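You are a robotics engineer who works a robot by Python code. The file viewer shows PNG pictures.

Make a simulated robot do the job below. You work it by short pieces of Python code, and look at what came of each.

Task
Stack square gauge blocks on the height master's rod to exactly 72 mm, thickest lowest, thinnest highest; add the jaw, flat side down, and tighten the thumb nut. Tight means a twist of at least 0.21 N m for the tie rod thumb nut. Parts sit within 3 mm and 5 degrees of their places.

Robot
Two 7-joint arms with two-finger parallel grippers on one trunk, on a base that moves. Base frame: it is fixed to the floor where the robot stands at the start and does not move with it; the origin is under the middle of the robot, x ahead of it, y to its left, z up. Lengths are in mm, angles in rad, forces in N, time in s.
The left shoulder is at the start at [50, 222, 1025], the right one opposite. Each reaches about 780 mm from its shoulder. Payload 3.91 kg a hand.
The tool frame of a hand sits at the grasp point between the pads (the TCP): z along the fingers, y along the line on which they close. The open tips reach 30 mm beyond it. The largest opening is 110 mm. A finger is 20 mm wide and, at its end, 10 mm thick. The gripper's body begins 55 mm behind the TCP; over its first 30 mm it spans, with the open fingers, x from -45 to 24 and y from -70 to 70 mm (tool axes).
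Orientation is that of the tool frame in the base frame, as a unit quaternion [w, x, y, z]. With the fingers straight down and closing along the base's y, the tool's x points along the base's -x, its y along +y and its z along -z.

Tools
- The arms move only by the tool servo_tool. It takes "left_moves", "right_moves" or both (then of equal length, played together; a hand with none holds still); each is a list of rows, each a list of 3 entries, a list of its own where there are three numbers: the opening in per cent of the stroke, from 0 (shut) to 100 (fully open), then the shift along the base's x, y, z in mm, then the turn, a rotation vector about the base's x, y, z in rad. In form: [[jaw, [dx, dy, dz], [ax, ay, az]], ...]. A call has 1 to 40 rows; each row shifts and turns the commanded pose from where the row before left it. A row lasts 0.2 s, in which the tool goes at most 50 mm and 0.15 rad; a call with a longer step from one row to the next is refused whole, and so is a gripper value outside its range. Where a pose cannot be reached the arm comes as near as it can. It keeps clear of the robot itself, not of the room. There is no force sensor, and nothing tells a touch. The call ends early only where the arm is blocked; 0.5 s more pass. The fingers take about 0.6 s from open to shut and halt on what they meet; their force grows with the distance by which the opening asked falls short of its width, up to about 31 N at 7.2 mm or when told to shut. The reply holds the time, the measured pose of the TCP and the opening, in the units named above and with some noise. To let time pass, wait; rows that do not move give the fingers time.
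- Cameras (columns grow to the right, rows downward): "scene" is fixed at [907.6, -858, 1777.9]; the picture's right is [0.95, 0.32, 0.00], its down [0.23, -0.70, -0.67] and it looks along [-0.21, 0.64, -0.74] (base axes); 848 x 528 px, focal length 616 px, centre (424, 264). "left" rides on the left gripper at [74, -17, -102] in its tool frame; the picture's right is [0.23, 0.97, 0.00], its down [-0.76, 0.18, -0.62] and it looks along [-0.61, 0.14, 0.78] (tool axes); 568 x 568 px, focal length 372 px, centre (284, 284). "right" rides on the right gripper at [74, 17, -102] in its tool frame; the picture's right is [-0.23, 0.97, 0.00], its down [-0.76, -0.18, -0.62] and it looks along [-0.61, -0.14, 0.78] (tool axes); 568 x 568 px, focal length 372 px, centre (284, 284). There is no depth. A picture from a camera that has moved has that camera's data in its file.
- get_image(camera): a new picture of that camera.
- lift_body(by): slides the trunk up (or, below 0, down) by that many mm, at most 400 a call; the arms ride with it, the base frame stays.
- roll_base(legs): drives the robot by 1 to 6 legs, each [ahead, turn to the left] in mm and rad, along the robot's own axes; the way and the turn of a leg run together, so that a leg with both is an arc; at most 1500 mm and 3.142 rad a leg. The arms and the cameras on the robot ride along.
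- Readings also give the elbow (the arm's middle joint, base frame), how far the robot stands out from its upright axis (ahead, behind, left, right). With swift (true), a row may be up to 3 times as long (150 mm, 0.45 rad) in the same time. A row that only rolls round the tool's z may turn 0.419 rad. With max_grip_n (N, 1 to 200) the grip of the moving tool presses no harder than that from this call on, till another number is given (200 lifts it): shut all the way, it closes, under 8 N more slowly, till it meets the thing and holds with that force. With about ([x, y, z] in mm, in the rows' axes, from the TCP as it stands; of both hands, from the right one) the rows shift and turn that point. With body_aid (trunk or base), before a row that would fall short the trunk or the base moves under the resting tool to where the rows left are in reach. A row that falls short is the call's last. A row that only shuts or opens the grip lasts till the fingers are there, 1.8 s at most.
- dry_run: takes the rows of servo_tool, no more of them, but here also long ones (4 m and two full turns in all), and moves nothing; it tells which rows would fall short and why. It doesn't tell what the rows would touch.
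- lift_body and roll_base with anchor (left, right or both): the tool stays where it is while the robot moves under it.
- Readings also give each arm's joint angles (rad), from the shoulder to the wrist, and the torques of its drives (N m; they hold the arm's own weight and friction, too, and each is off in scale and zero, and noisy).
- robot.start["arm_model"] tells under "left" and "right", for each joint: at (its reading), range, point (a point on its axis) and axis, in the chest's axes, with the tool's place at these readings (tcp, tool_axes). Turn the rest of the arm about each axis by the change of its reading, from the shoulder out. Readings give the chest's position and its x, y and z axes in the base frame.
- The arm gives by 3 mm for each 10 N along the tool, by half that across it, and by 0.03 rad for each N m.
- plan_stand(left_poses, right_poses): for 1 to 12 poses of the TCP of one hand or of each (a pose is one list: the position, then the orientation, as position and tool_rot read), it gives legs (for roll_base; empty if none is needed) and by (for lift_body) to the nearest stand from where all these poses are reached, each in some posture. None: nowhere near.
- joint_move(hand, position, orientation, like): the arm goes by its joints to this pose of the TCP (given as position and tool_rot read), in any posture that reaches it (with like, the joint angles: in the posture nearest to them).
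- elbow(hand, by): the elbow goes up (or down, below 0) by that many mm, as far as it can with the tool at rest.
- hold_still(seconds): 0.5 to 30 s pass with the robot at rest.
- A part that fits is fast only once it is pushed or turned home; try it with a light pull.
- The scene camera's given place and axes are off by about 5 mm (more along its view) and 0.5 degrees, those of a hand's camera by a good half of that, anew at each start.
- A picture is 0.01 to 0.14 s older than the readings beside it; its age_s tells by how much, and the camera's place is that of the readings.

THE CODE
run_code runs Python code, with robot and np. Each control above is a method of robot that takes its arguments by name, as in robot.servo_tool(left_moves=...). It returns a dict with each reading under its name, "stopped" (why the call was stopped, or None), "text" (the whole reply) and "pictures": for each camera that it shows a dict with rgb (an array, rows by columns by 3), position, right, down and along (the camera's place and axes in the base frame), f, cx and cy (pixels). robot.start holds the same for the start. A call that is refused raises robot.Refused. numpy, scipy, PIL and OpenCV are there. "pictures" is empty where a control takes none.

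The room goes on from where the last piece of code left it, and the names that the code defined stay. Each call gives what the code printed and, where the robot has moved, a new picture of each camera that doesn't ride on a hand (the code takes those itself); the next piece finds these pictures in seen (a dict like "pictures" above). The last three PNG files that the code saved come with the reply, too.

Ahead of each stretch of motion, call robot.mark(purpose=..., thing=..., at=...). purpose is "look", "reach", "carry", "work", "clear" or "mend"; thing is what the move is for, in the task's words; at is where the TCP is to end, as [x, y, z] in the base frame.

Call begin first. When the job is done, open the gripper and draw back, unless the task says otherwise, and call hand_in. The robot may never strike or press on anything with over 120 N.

Request:
begin()

```text
The code runs in /workdir/runs/start0.
clock: 0.0
left_position: [341.1, -5.0, 1237.3]
left_tool_rot: [0.0, 0.0, 1.0, 0.0]
left_width: 110.0
left_joint angles: [2.676, -0.017, -1.923, 0.897, 2.663, -2.011, 0.965]
left_joint torques: [8.63, 4.63, 1.78, -3.54, 0.1, 0.04, 0.05]
left_elbow: [190.2, 200.4, 1284.7]
right_position: [316.1, -341.5, 1190.2]
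right_tool_rot: [0.0, -0.001, 1.0, 0.0]
right_width: 110.1
right_joint angles: [-0.035, 2.365, 0.592, 1.48, -0.726, 2.011, -2.766]
right_joint torques: [6.87, 8.95, 4.04, -3.09, 0.03, 0.0, -0.03]
right_elbow: [74.6, -423.4, 1248.1]
trunk travel left (down, up): [-267.0, 215.0]
robot x, y, heading: [-1.1, -2.9, -0.0]
stands out: [389.0, 293.0, 293.0, 495.0]
chest position: [-0.8, -0.7, 1025.1]
chest axes: [[1.0, 0.0, 0.0], [0.0, 1.0, 0.0], [0.0, 0.0, 1.0]]
at 0 s; pictures: scene
```

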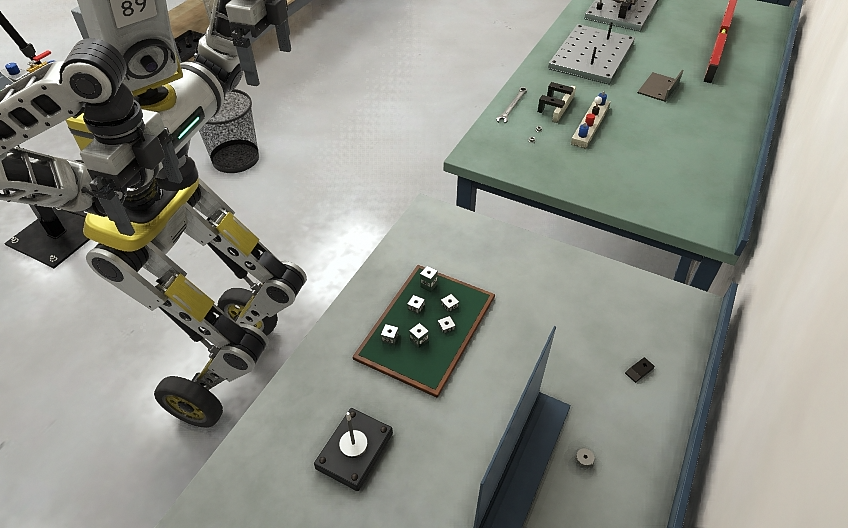

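```python
import pprint
from PIL import Image
s=robot.start
for k,v in s.items():
    if k not in('pictures','text'): print(k, v)
p=s['pictures']['scene']
print({k:v for k,v in p.items() if k!='rgb'})
im=Image.fromarray(p['rgb'])
im.crop((300,240,520,500)).resize((1100,1300),Image.LANCZOS).save('a.png')
im.crop((460,300,700,528)).resize((1200,1140),Image.LANCZOS).save('b.png')
r=robot.get_image(camera='right'); l=robot.get_image(camera='left')
print(r.keys())
print(r['text'])
Image.fromarray(np.hstack([l['pictures']['left']['rgb'],r['pictures']['right']['rgb']])).save('c.png')
```

```text
stopped None
clock 0.0
left_position [341.1, -5.0, 1237.3]
left_tool_rot [0.0, 0.0, 1.0, 0.0]
left_width 110.0
left_joint angles [2.676, -0.017, -1.923, 0.897, 2.663, -2.011, 0.965]
left_joint torques [8.63, 4.63, 1.78, -3.54, 0.1, 0.04, 0.05]
left_elbow [190.2, 200.4, 1284.7]
right_position [316.1, -341.5, 1190.2]
right_tool_rot [0.0, -0.001, 1.0, 0.0]
right_width 110.1
right_joint angles [-0.035, 2.365, 0.592, 1.48, -0.726, 2.011, -2.766]
right_joint torques [6.87, 8.95, 4.04, -3.09, 0.03, 0.0, -0.03]
right_elbow [74.6, -423.4, 1248.1]
trunk travel left (down, up) [-267.0, 215.0]
robot x, y, heading [-1.1, -2.9, -0.0]
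stands out [389.0, 293.0, 293.0, 495.0]
chest position [-0.8, -0.7, 1025.1]
chest axes [[1.0, 0.0, 0.0], [0.0, 1.0, 0.0], [0.0, 0.0, 1.0]]
arm_model {'left': {'at': [2.67646, -0.0171, -1.92318, 0.8964, 2.6639, -2.0101, 0.96482], 'range': [[-1.15192, 2.96706], [-0.40143, 2.56563], [-2.56563, 2.56563], [0.03491, 2.51327], [-2.86234, 2.86234], [-2.00713, 2.00713], [-3.00197, 3.00197]], 'point': [[50.0, 157.8, 0.0], [50.0, 222.2, 0.0], [90.0, 220.7, 79.8], [189.5, 198.4, 262.6], [240.2, 141.3, 317.9], [341.2, -4.3, 401.3], [341.2, -4.3, 346.3]], 'axis': [[0.0, -1.0, 0.0], [-0.8938, 0.0, 0.4486], [-0.4485, 0.017, -0.8936], [0.8415, 0.3452, -0.4157], [-0.5154, 0.7436, -0.4259], [-0.8218, -0.5697, -0.0002], [-0.0006, 0.0004, 1.0]], 'slides': [False, False, False, False, False, False, False], 'tcp': [341.3, -4.4, 211.3], 'tool_axes': [[-1.0, -0.0001, -0.0006], [-0.0001, 1.0, -0.0004], [0.0006, -0.0004, -1.0]]}, 'right': {'at': [-0.03403, 2.3644, 0.59097, 1.48004, -0.72658, 2.00992, -2.76722], 'range': [[-1.15192, 2.96706], [-0.40143, 2.56563], [-2.56563, 2.56563], [0.03491, 2.51327], [-2.86234, 2.86234], [-2.00713, 2.00713], [-3.00197, 3.00197]], 'point': [[50.0, -157.8, 0.0], [50.0, -222.2, 0.0], [52.2, -284.9, 63.6], [74.1, -423.0, 219.3], [150.7, -407.1, 272.0], [315.6, -342.1, 355.3], [315.6, -342.1, 300.3]], 'axis': [[0.0, -1.0, 0.0], [-0.9994, 0.0, 0.0341], [0.0243, -0.7013, 0.7124], [-0.5369, 0.592, 0.6011], [0.842, 0.3319, 0.4253], [-0.3666, 0.9304, -0.0002], [0.0002, -0.0001, -1.0]], 'slides': [False, False, False, False, False, False, False], 'tcp': [315.6, -342.1, 165.3], 'tool_axes': [[-1.0, -0.001, -0.0002], [-0.001, 1.0, -0.0001], [0.0002, -0.0001, -1.0]]}}
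{'position': array([ 907.6, -858. , 1777.9]), 'right': array([0.9488, 0.3157, 0.    ]), 'down': array([ 0.2335, -0.7018, -0.6731]), 'along': array([-0.2125,  0.6386, -0.7396]), 'f': 615.8, 'cx': 424.0, 'cy': 264.0, 'age_s': 0.102}
dict_keys(['stopped', 'text', 'taken', 'pictures'])
taken
at 0 s; pictures: a.png, b.png, c.png
```

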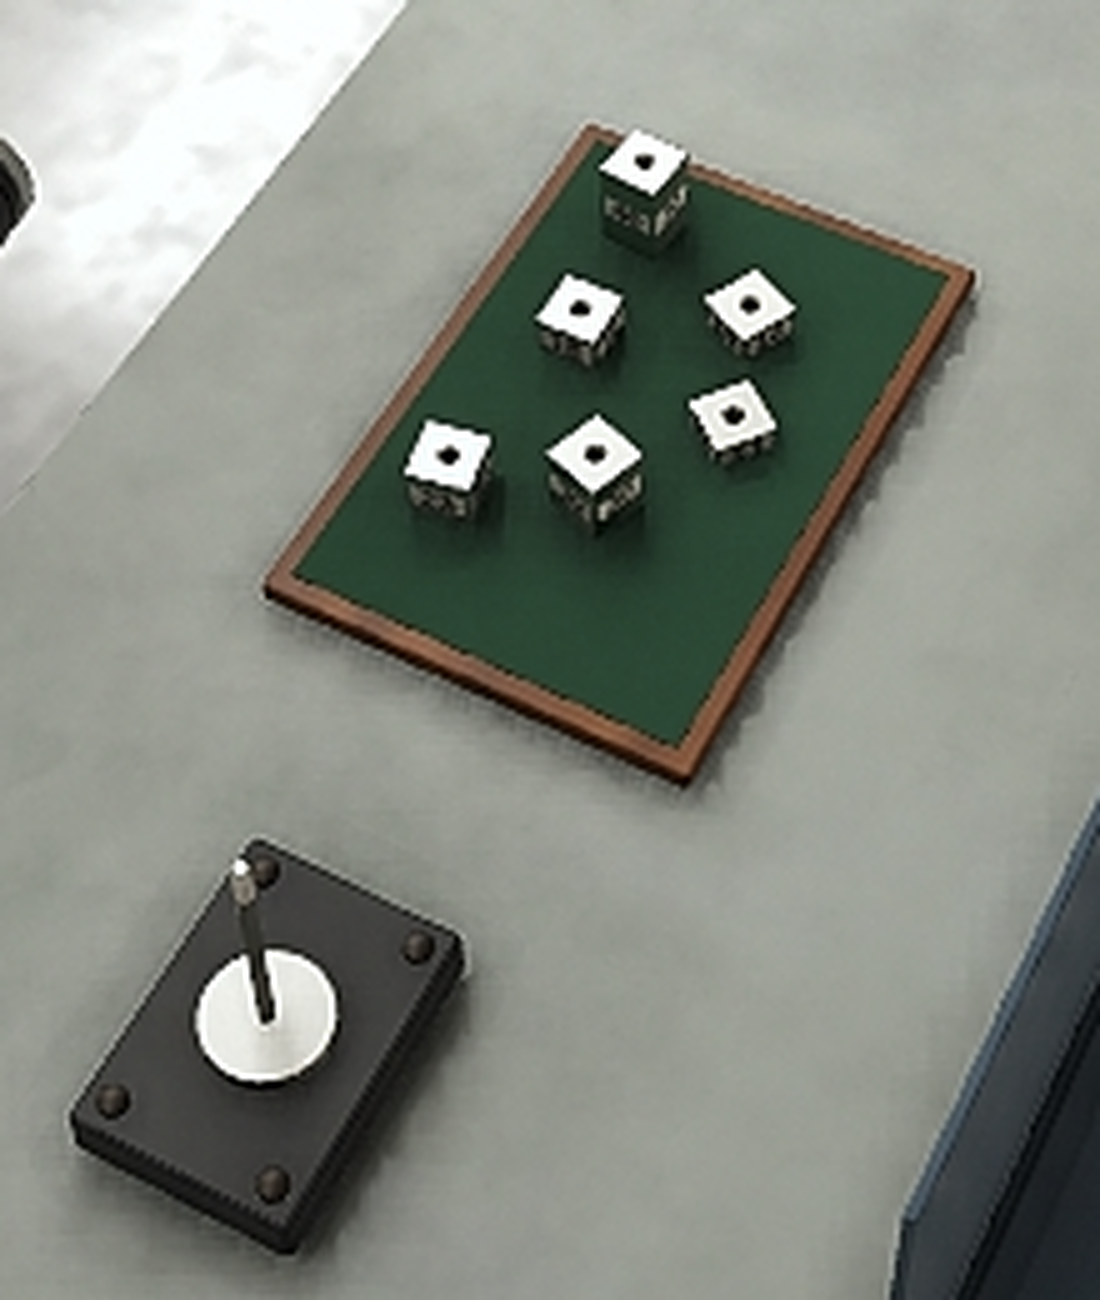

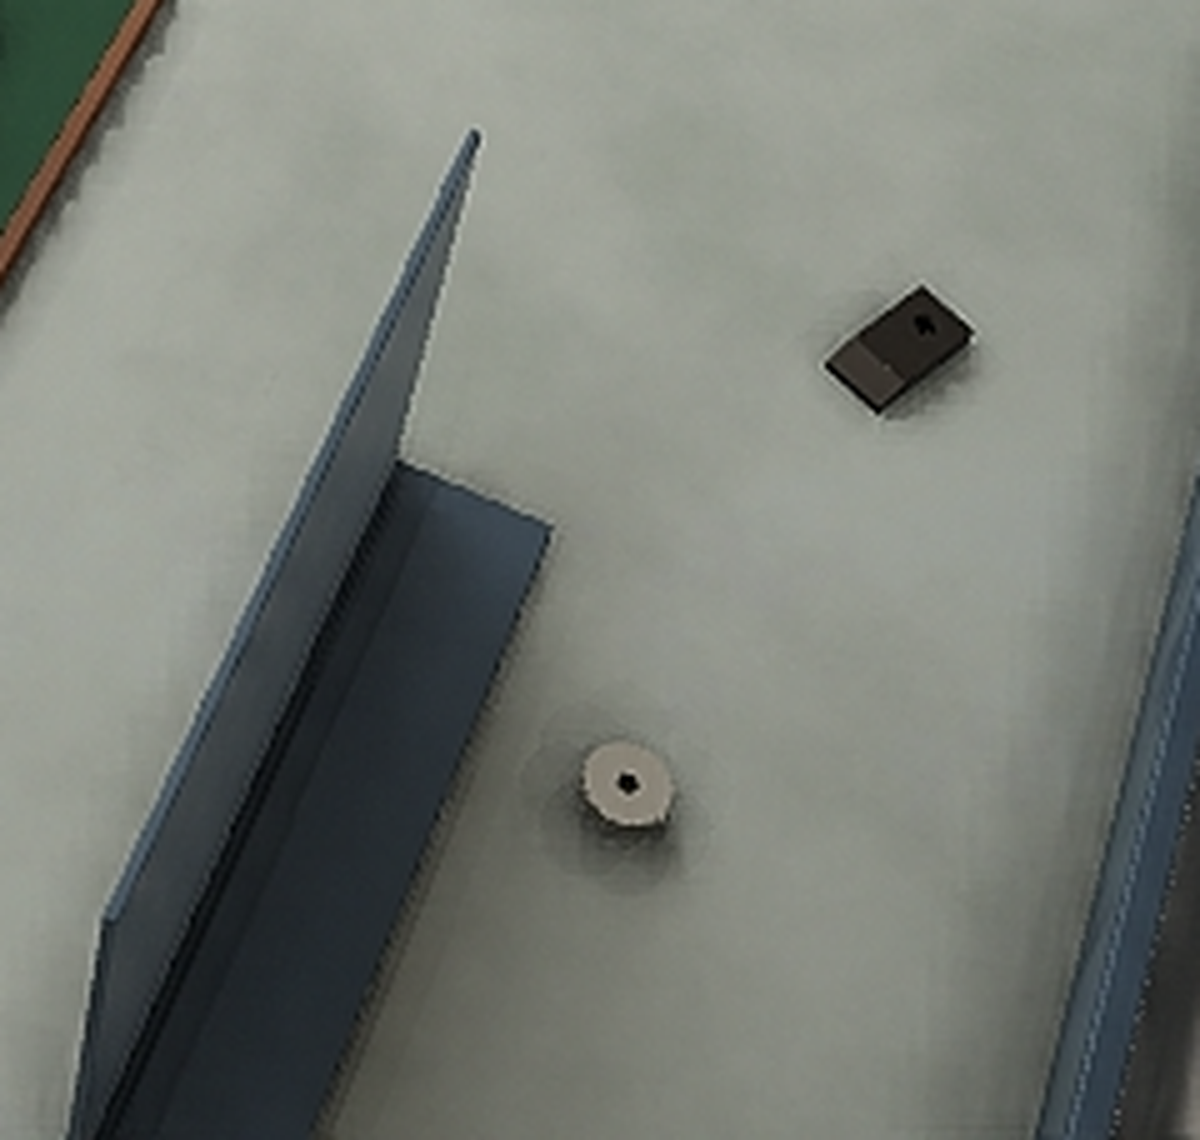

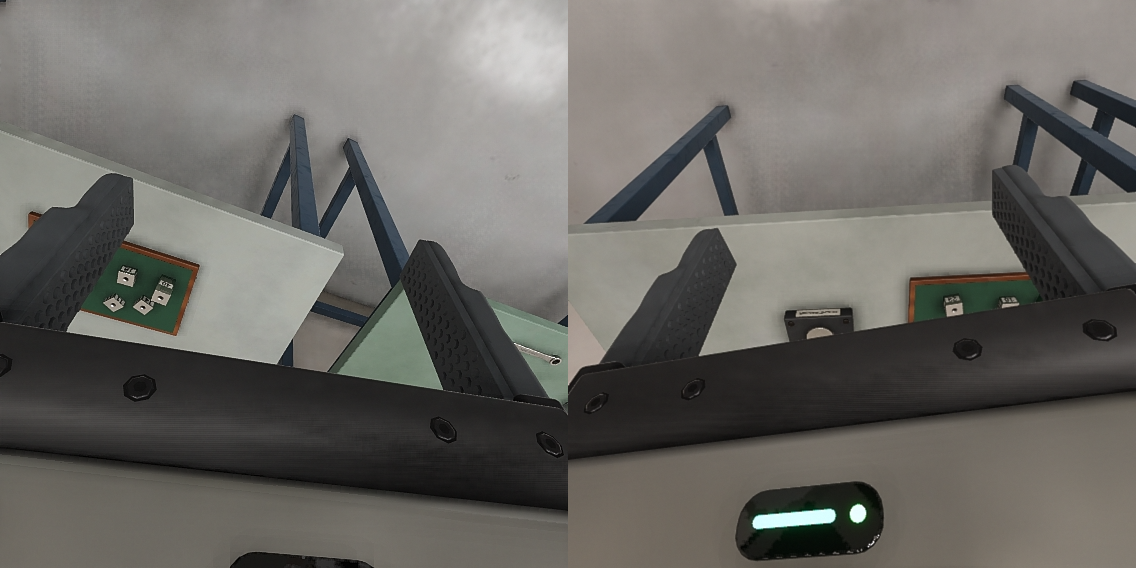

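```python
from scipy.spatial.transform import Rotation as Rot
import cv2
S0=s['pictures']['scene']; L0=l['pictures']['left']; R0=r['pictures']['right']
for P in (L0,R0): print({k:v for k,v in P.items() if k!='rgb'})
def ray(P,u,v):
    d=np.array(P['along'])+(u-P['cx'])/P['f']*np.array(P['right'])+(v-P['cy'])/P['f']*np.array(P['down'])
    return np.array(P['position'],float),d/np.linalg.norm(d)
def onz(P,u,v,z):
    o,d=ray(P,u,v); return o+d*(z-o[2])/d[2]
def proj(P,X):
    d=np.atleast_2d(X)-P['position']; z=d@P['along']
    return np.squeeze(np.stack([P['cx']+P['f']*(d@P['right'])/z,P['cy']+P['f']*(d@P['down'])/z],-1))
def tri(obs):
    A=np.zeros((3,3));b=np.zeros(3)
    for P,u,v in obs:
        o,d=ray(P,u,v);M=np.eye(3)-np.outer(d,d);A+=M;b+=M@o
    X=np.linalg.solve(A,b)
    return X,[np.round(proj(P,X)-[u,v],1) for P,u,v in obs]
def crop(P,box,sc,name,rot=False):
    im=Image.fromarray(P['rgb'] if isinstance(P,dict) else P).crop(box); im=im.resize((im.width*sc,im.height*sc),Image.BICUBIC)
    if rot: im=im.rotate(180)
    im.save(name)
def avg(cam,n=6):
    ps=[robot.get_image(camera=cam)['pictures'][cam] for i in range(n)]
    P=dict(ps[-1]); P['rgb']=np.mean([q['rgb'].astype(float) for q in ps],0).round().astype(np.uint8)
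    for k in('position','right','down','along'): P[k]=np.mean([q[k] for q in ps],0)
    return P
S1=avg('scene');L1=avg('left');R1=avg('right')
crop(L1,(70,220,220,350),8,'a.png')
crop(R1,(200,260,480,350),6,'b.png')
crop(S1,(370,255,470,355),12,'c.png')
```

```text
{'position': array([ 267.7,  -22.6, 1338.6]), 'right': array([-2.270e-01,  9.739e-01,  4.000e-04]), 'down': array([0.7612, 0.1772, 0.6238]), 'along': array([ 0.6075,  0.1419, -0.7816]), 'f': 372.5, 'cx': 284.0, 'cy': 284.0, 'age_s': 0.029}
{'position': array([ 240.5, -325.7, 1293.3]), 'right': array([ 2.258e-01,  9.742e-01, -4.000e-04]), 'down': array([ 0.7609, -0.1761,  0.6246]), 'along': array([ 0.6084, -0.1413, -0.7809]), 'f': 372.5, 'cx': 284.0, 'cy': 284.0, 'age_s': 0.052}
at 0 s; pictures: a.png, b.png, c.png
```

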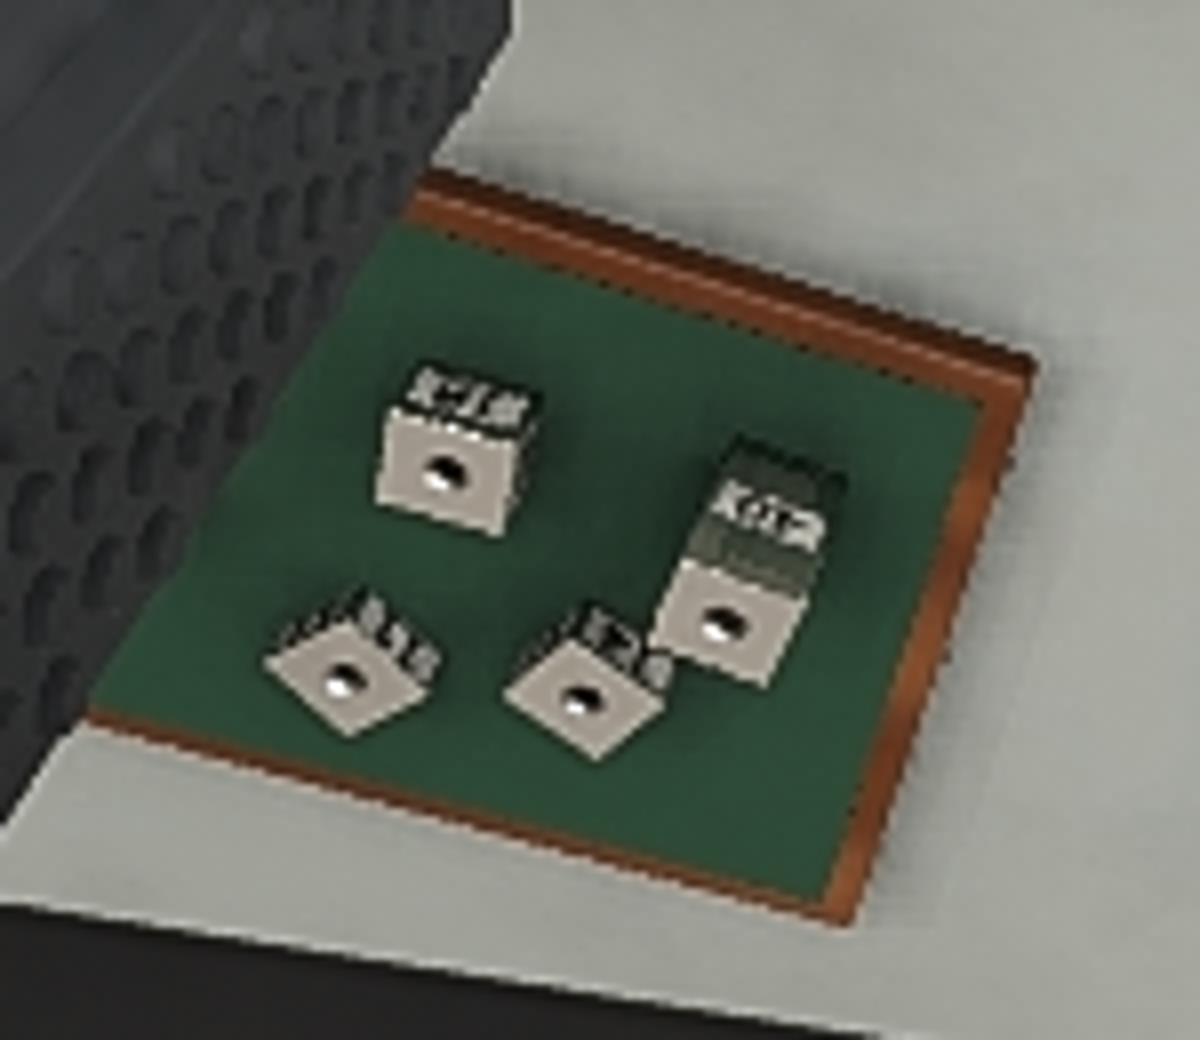

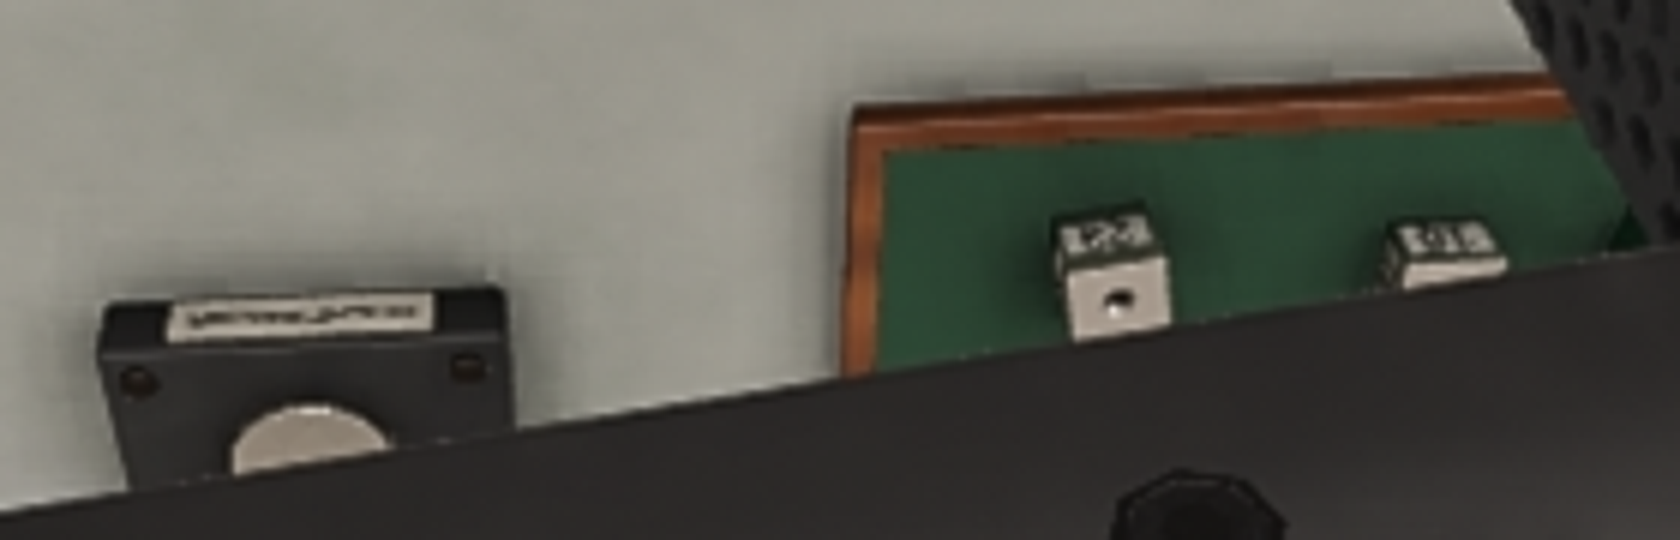

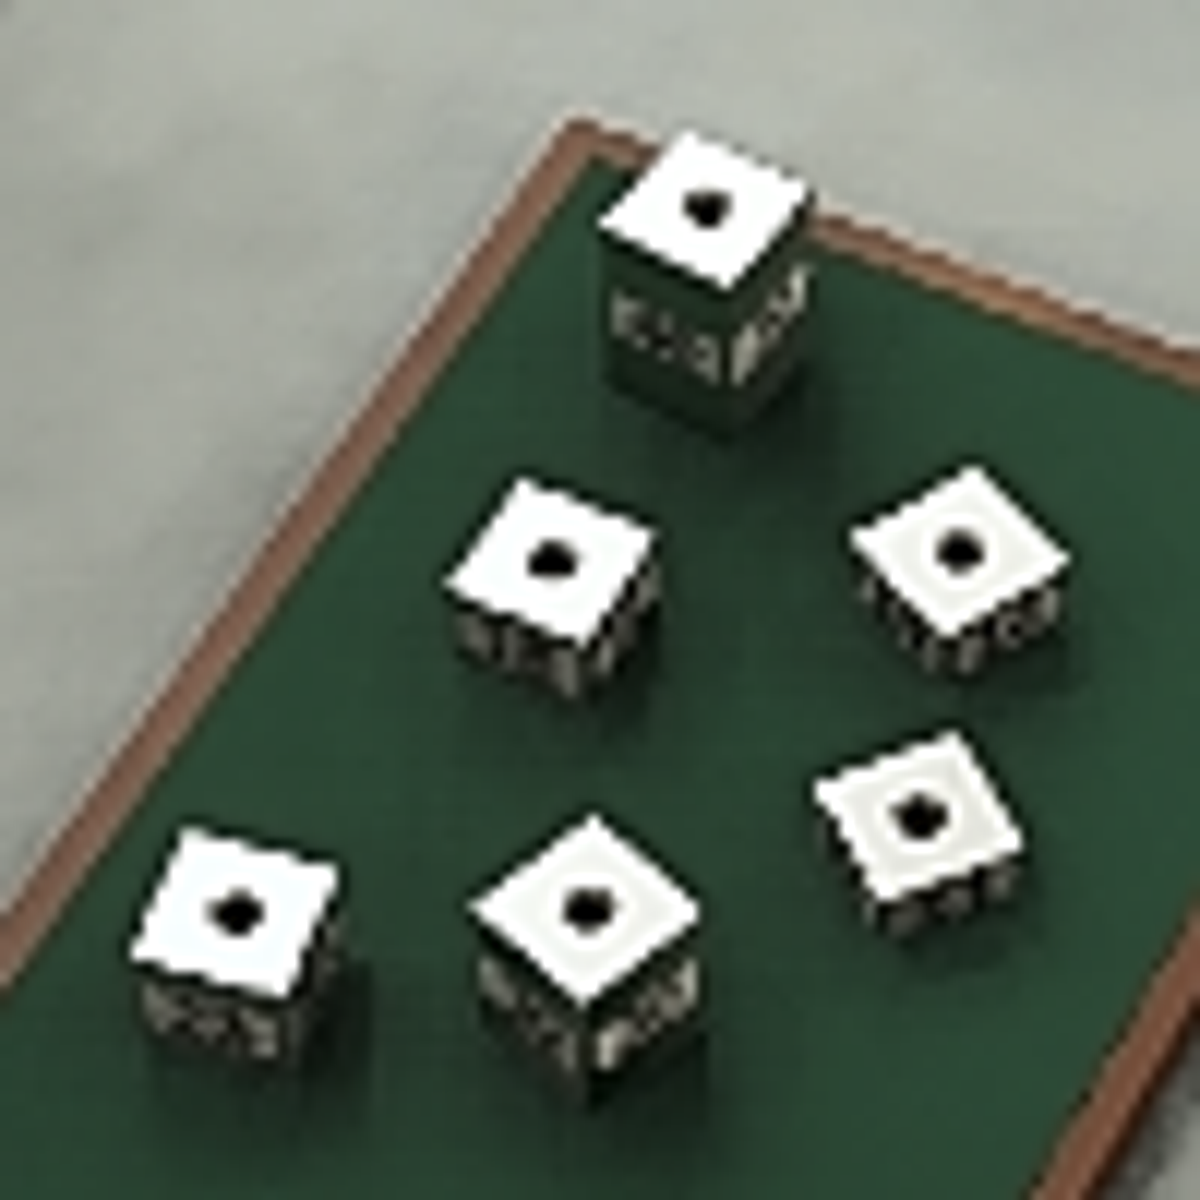

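```python
sc=lambda x,y:(S1,370+x/12,255+y/12)
lc=lambda x,y:(L1,70+x/8,220+y/8)
rc=lambda x,y:(R1,200+x/6,260+y/6)
sa=lambda x,y:(S1,300+x/5,240+y/5)
sb=lambda x,y:(S1,460+x/5,300+y/5)
for n,o in dict(A=[sc(707,208),lc(724,624)],B=[sc(551,559),lc(446,472)],C=[sc(959,551),lc(581,700)],D=[sc(920,817),lc(346,682)],E=[sc(236,913),rc(1119,301)],
  trayNL=[sc(575,118),lc(1032,378)],trayFL=[sa(975,272),lc(850,925)],trayNR=[sa(265,587),rc(853,125)],
  boltNL=[sa(264,870),rc(467,366)],boltNR=[sa(113,1100),rc(138,381)]).items():
    X,e=tri(o);print(n,X.round(1),e)
```

```text
A [ 672.9 -122.2  906.2] [array([ 0.2, -0.1]), array([-0.1, -0.2])]
B [ 666.5 -180.5  884.1] [array([ 0.1, -0. ]), array([-0.1, -0.1])]
C [ 725.2 -156.3  880.5] [array([ 0., -0.]), array([-0. , -0.1])]
D [ 734.  -204.8  877.3] [array([ 0.2, -0.1]), array([-0.1, -0.2])]
E [ 643.5 -260.9  884.1] [array([-0.5,  0.7]), array([0.9, 0.4])]
trayNL [634.2 -74.5 863.7] [array([ 0.1, -0. ]), array([-0.1, -0.1])]
trayFL [ 799.2 -101.1  864.2] [array([-0.1,  0.1]), array([0.1, 0.1])]
trayNR [ 594.1 -317.7  858.1] [array([-0.5,  0.6]), array([0.9, 0.4])]
boltNL [ 640.8 -427.1  871.5] [array([-0.8,  0.7]), array([1. , 0.4])]
boltNR [ 627.  -513.7  870.8] [array([-0.7,  0.6]), array([0.8, 0.3])]
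at 0 s; pictures: none, as the robot has not moved
```

```python
zt=852
for n,(P,u,v),z in [('jawhole',sb(925,325),zt+10),('jaw c1',sb(922,285),zt+10),('jaw c2',sb(975,333),zt+10),('jaw c3',sb(878,412),zt+5),('jaw c4',sb(825,365),zt+5),('nut',sb(628,783),zt+20),
 ('scr foot',sb(400,462),zt),('scr foot2',sb(553,527),zt),('rodbase',sa(266,1018),zt+25),('tabNL',(S1,417,195),zt),('tabN2',(S1,160,527),zt),('tabFL',(S1,722,296),zt),('F',sc(588,909),888)]:
    print(n,onz(P,u,v,z).round(1))
f=onz(*sb(400,462),zt)
for z in range(950,1150,20): print(z,onz(*sb(476,130),z).round(),onz(*sb(107,920),z).round())
for z in range(940,1000,10): print(z,onz(*sa(241,866),z).round())
print(tri([(S1,417,195),(L1,343,252)]))
crop(S1,(615,345,665,395),20,'a.png');crop(S1,(560,432,610,482),20,'b.png');crop(S1,(310,400,400,495),12,'c.png')
```

```text
jawhole [1086.8 -171.8  862. ]
jaw c1 [1084.4 -155.1  862. ]
jaw c2 [1103.7 -169.7  862. ]
jaw c3 [1075.5 -209.3  857. ]
jaw c4 [1056.2 -195.9  857. ]
nut [1012.  -379.4  872. ]
scr foot [ 923.3 -277.4  852. ]
scr foot2 [ 977.  -285.8  852. ]
rodbase [ 663.6 -475.3  877. ]
tabNL [559.9 136.9 852. ]
tabN2 [ 439.2 -674.5  852. ]
tabFL [1216.9   44.4  852. ]
F [ 694.2 -244.7  888. ]
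950 [ 921. -207.  950.] [ 873. -505.  950.]
970 [ 921. -222.  970.] [ 874. -514.  970.]
990 [ 920. -238.  990.] [ 875. -523.  990.]
1010 [ 920. -254. 1010.] [ 876. -531. 1010.]
1030 [ 920. -270. 1030.] [ 877. -540. 1030.]
1050 [ 919. -285. 1050.] [ 877. -548. 1050.]
1070 [ 919. -301. 1070.] [ 878. -557. 1070.]
1090 [ 919. -317. 1090.] [ 879. -565. 1090.]
1110 [ 918. -333. 1110.] [ 880. -574. 1110.]
1130 [ 918. -348. 1130.] [ 881. -582. 1130.]
940 [ 654. -459.  940.]
950 [ 657. -464.  950.]
960 [ 660. -469.  960.]
970 [ 664. -473.  970.]
980 [ 667. -478.  980.]
990 [ 670. -483.  990.]
(array([560.63863569, 139.15290835, 852.34467927]), [array([ 0.6, -0.7]), array([-0.8, -1.1])])
at 0 s; pictures: a.png, b.png, c.png
```

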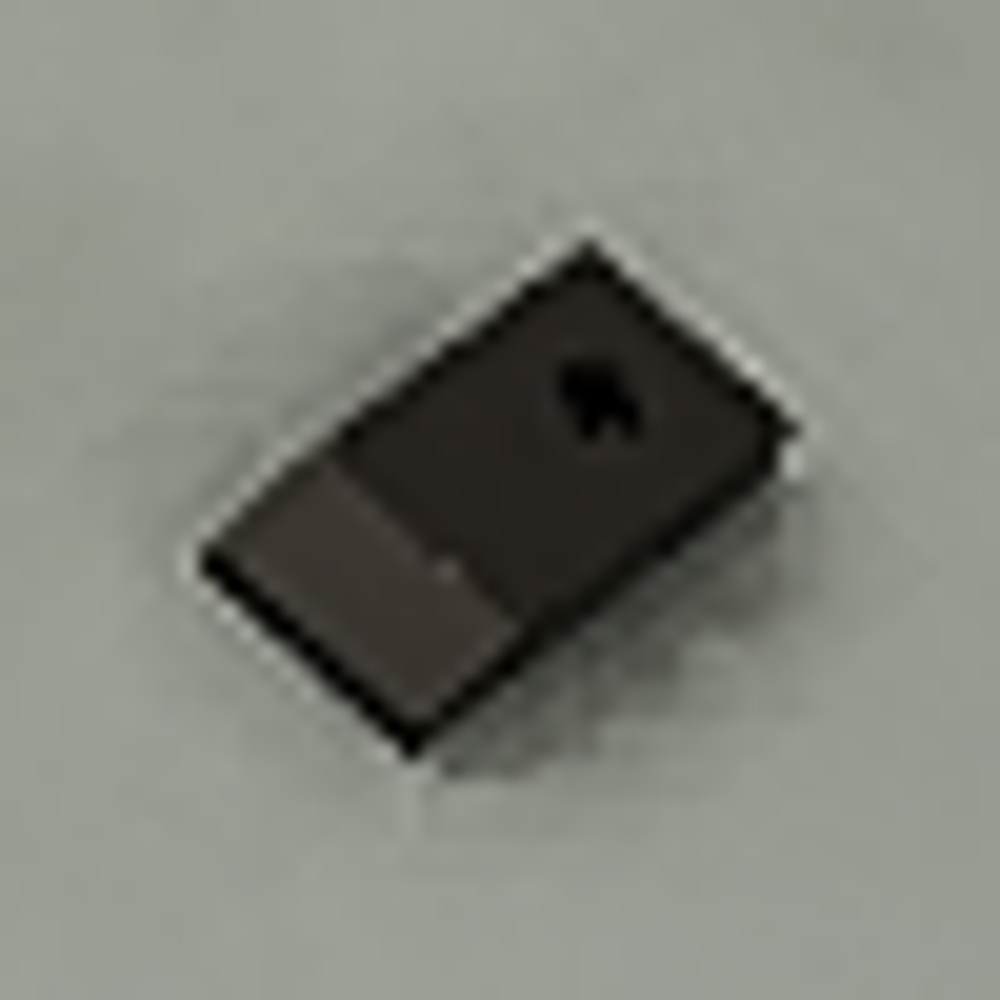

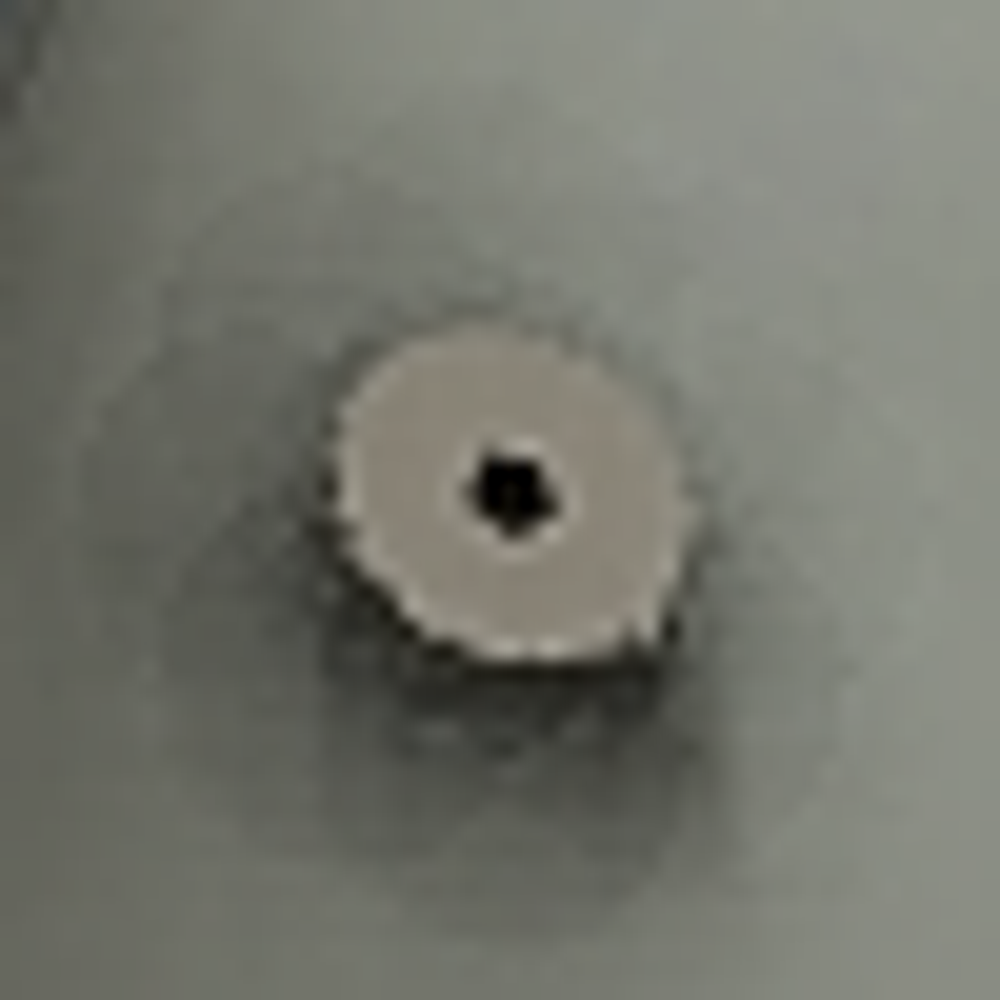

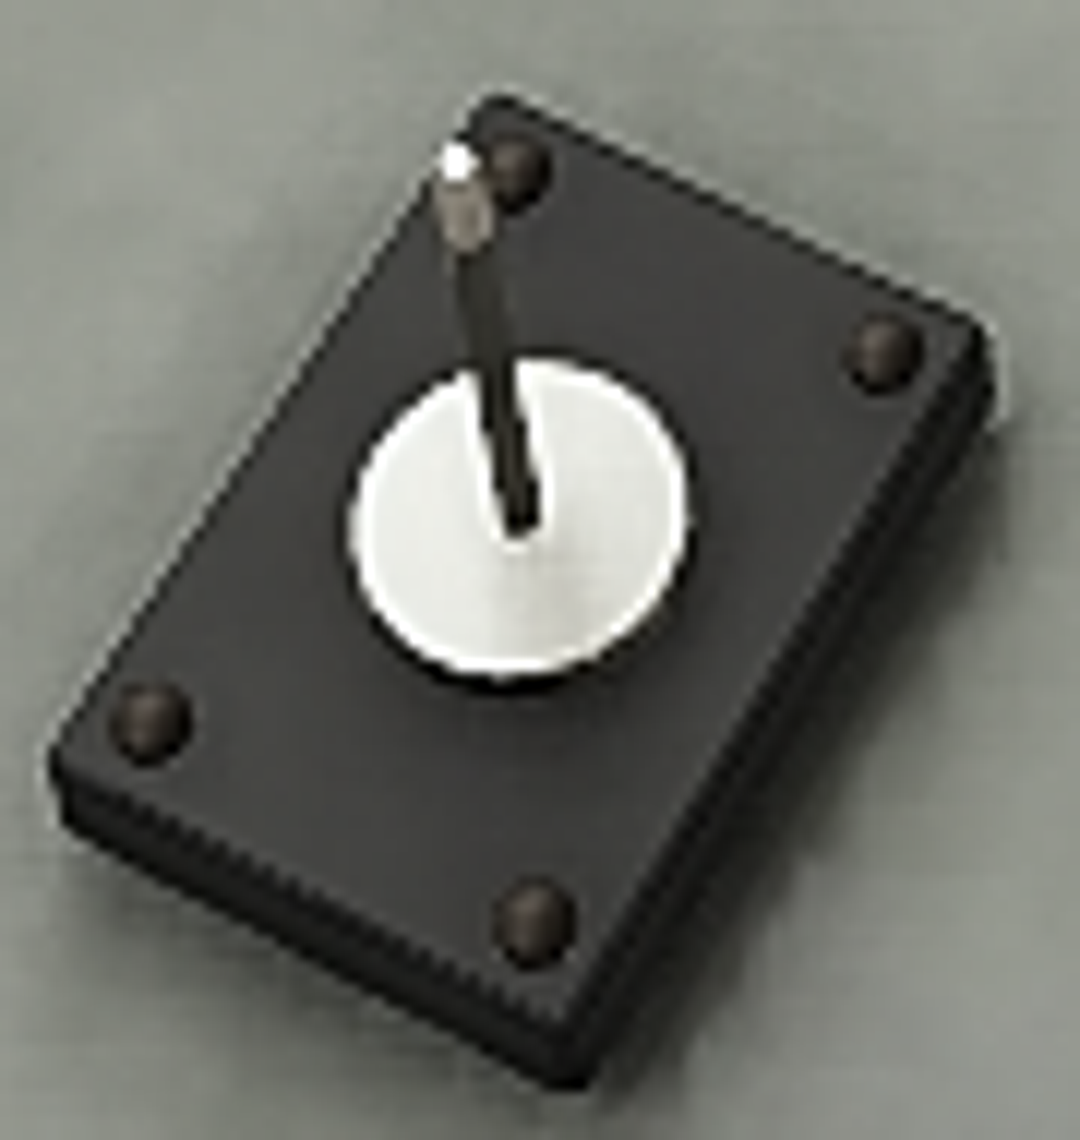

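```python
def Rdown(yaw=0,tilt=0):
    # yaw about base z; tilt>0: fingers lean forward (away from the robot)
    return Rot.from_euler('z',yaw)*Rot.from_euler('y',-tilt)*Rot.from_quat([0,1,0,0])
def q(R):
    x=R.as_quat(); return [float(x[3]),float(x[0]),float(x[1]),float(x[2])]
def pose(p,R): return [float(a) for a in p]+q(R)
print(Rdown(0,.5).apply([0,0,1]))
ya=-0.148
T=dict(A=pose([673,-122,910],Rdown(ya)),rod=pose([664,-475,1000],Rdown(ya)),rod2=pose([664,-475,920],Rdown(ya)))
for t in (0,.3,.5,.7,.9):
    for n,pp in dict(jaw=[1087,-172,880],nut=[1012,-379,880]).items():
        try:
            o=robot.plan_stand(right_poses=[pose(pp,Rdown(ya,t))]);print(n,t,o['text'])
        except Exception as e: print(e)
print(robot.plan_stand(right_poses=list(T.values()))['text'])
for n,(u,v),z in [('wheelR',(188,402),100)]: print(onz(S1,u,v,z))
for n,(u,v) in dict(kneeR=(262,340),kneeL=(303,275),hipR=(104,265),pelvis=(197,190)).items():
    o,d=ray(S1,u,v)
    for y in(-200,-130,0,130,200): print(n,(o+d*(y-o[1])/d[1]).round())
crop(S1,(0,0,340,440),3,'a.png')
```

```text
[ 0.47942554  0.         -0.87758256]
jaw 0 legs: [[0.0, -0.38], [403.9, 0.0], [0.0, 1.428]]
by: -100.0
nut 0 legs: [[0.0, -0.38], [403.9, 0.0], [0.0, 1.428]]
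by: -100.0
jaw 0.3 legs: [[0.0, -0.38], [403.9, 0.0], [0.0, 1.428]]
by: -100.0
nut 0.3 legs: [[0.0, -0.38], [403.9, 0.0], [0.0, 0.904]]
by: -100.0
jaw 0.5 legs: [[0.0, -0.244], [309.2, 0.0], [0.0, 1.292]]
by: 0.0
nut 0.5 legs: [[0.0, -0.464], [335.4, 0.0], [0.0, 0.988]]
by: 0.0
jaw 0.7 legs: [[0.0, -0.244], [309.2, 0.0], [0.0, 1.292]]
by: 0.0
nut 0.7 legs: [[0.0, -0.38], [403.9, 0.0], [0.0, 0.38]]
by: 0.0
jaw 0.9 legs: [[0.0, -0.38], [403.9, 0.0], [0.0, 0.904]]
by: -100.0
nut 0.9 legs: [[0.0, -0.38], [403.9, 0.0], [0.0, 0.38]]
by: 0.0
legs: [[0.0, -0.321], [237.2, 0.0], [0.0, 0.321]]
by: 0.0
[ -79.406714   -178.99756482  100.        ]
kneeR [ 300. -200.  624.]
kneeR [ 235. -130.  501.]
kneeR [115.   0. 273.]
kneeR [ -5. 130.  45.]
kneeR [-70. 200. -78.]
kneeL [ 447. -200.  901.]
kneeL [ 398. -130.  808.]
kneeL [307.   0. 635.]
kneeL [216. 130. 461.]
kneeL [167. 200. 368.]
hipR [ -73. -200.  748.]
hipR [-177. -130.  639.]
hipR [-370.    0.  435.]
hipR [-564.  130.  232.]
hipR [-668.  200.  123.]
pelvis [ 267. -200. 1063.]
pelvis [ 199. -130.  987.]
pelvis [ 73.   0. 846.]
pelvis [-54. 130. 705.]
pelvis [-122.  200.  629.]
at 0 s; pictures: scene, a.png
```

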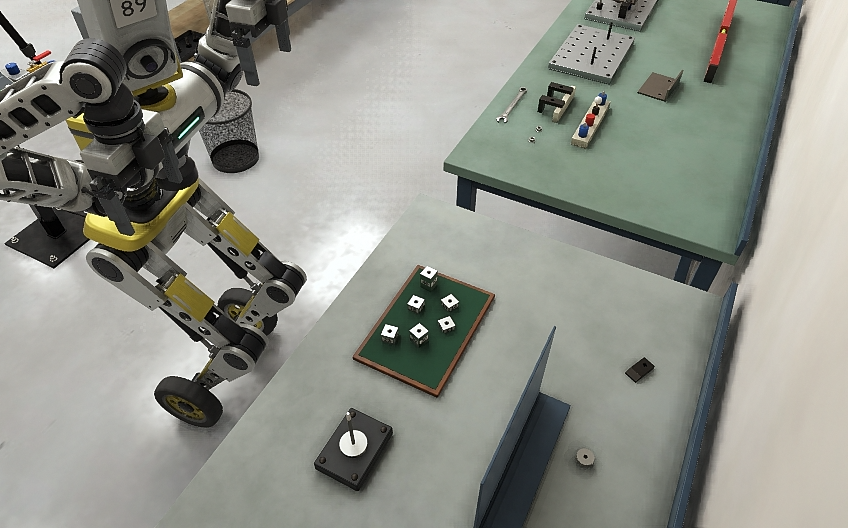

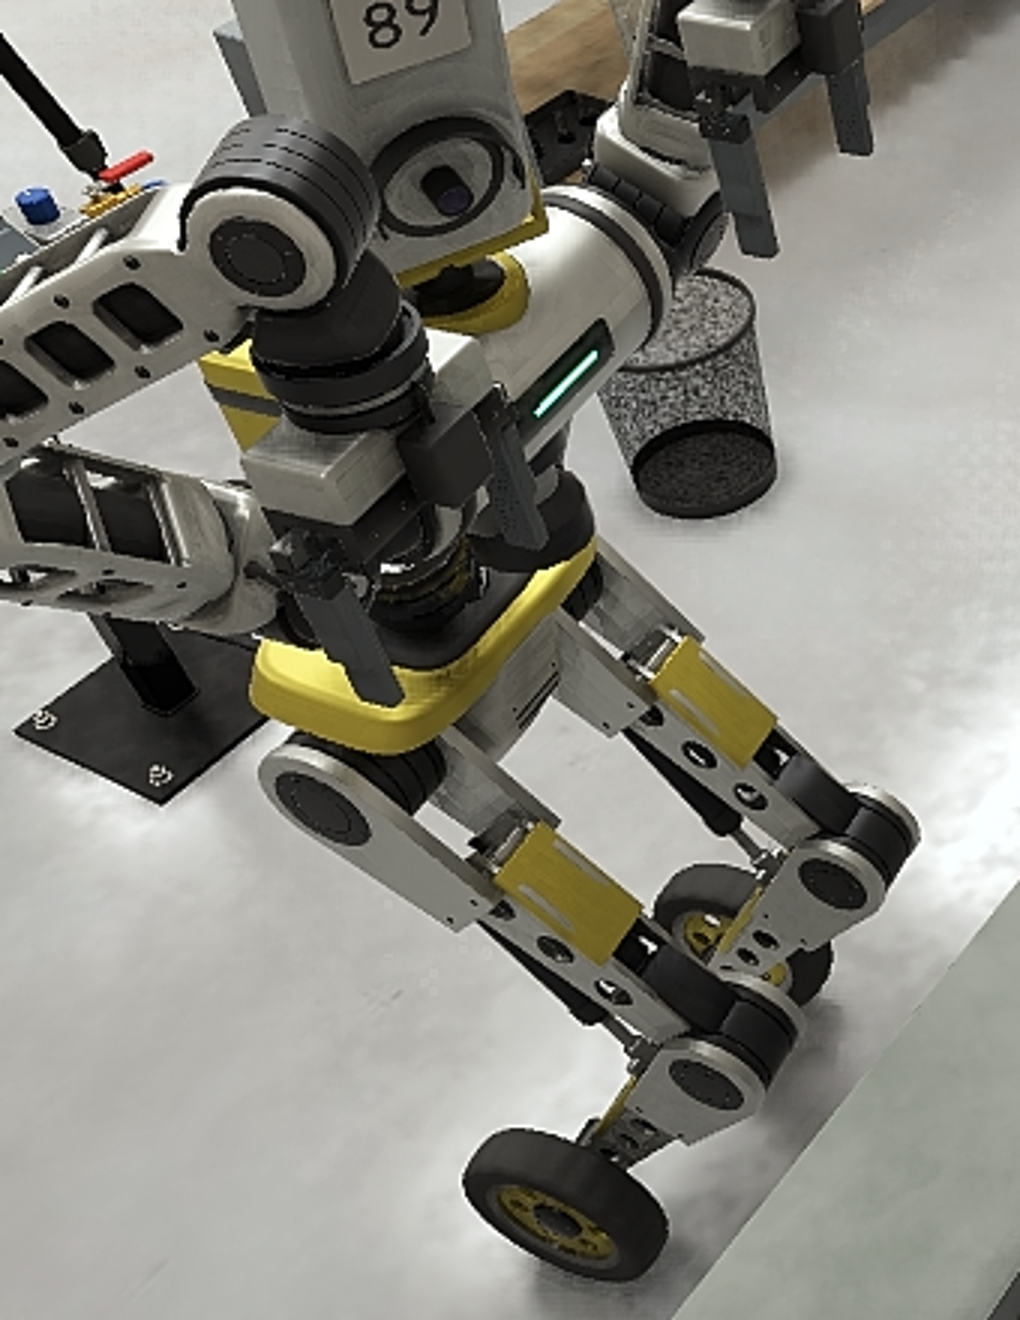

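```python
def sym(a,b,sc=3,P=S1,off=(0,0)):
    o1,d1=ray(P,off[0]+a[0]/sc,off[1]+a[1]/sc);o2,d2=ray(P,off[0]+b[0]/sc,off[1]+b[1]/sc)
    M=np.array([1,-1,1]);o2=o2*M;d2=d2*M
    A=np.zeros((3,3));bb=np.zeros(3)
    for o,d in((o1,d1),(o2,d2)):
        N=np.eye(3)-np.outer(d,d);A+=N;bb+=N@o
    X=np.linalg.solve(A,bb);return X.round(),round(np.linalg.norm(np.cross(X-o1,d1)),1)
for n,a,b in[('it',(540,825),(652,680)),('ot',(495,870),(688,637)),('ib',(642,910),(750,765)),('ob',(600,962),(778,720)),('pelv',(425,742),(595,562)),('led',(538,414),(597,352)),('knee',(765,1085),(918,828))]:
    print(n,sym(a,b))
crop(S1,(70,130,230,300),7,'a.png')
crop(R1,(0,40,568,260),3,'b.png',True)
crop(L1,(200,90,440,390),4,'c.png',True)
```

```text
it (array([ 11., -90., 626.]), np.float64(1.2))
ot (array([  11., -147.,  630.]), np.float64(2.1))
ib (array([ 86., -91., 542.]), np.float64(1.4))
ob (array([  82., -150.,  542.]), np.float64(1.3))
pelv (array([ -36., -116.,  733.]), np.float64(3.0))
led (array([ 111.,  -37., 1026.]), np.float64(0.6))
knee (array([ 210., -154.,  427.]), np.float64(1.7))
at 0 s; pictures: a.png, b.png, c.png
```

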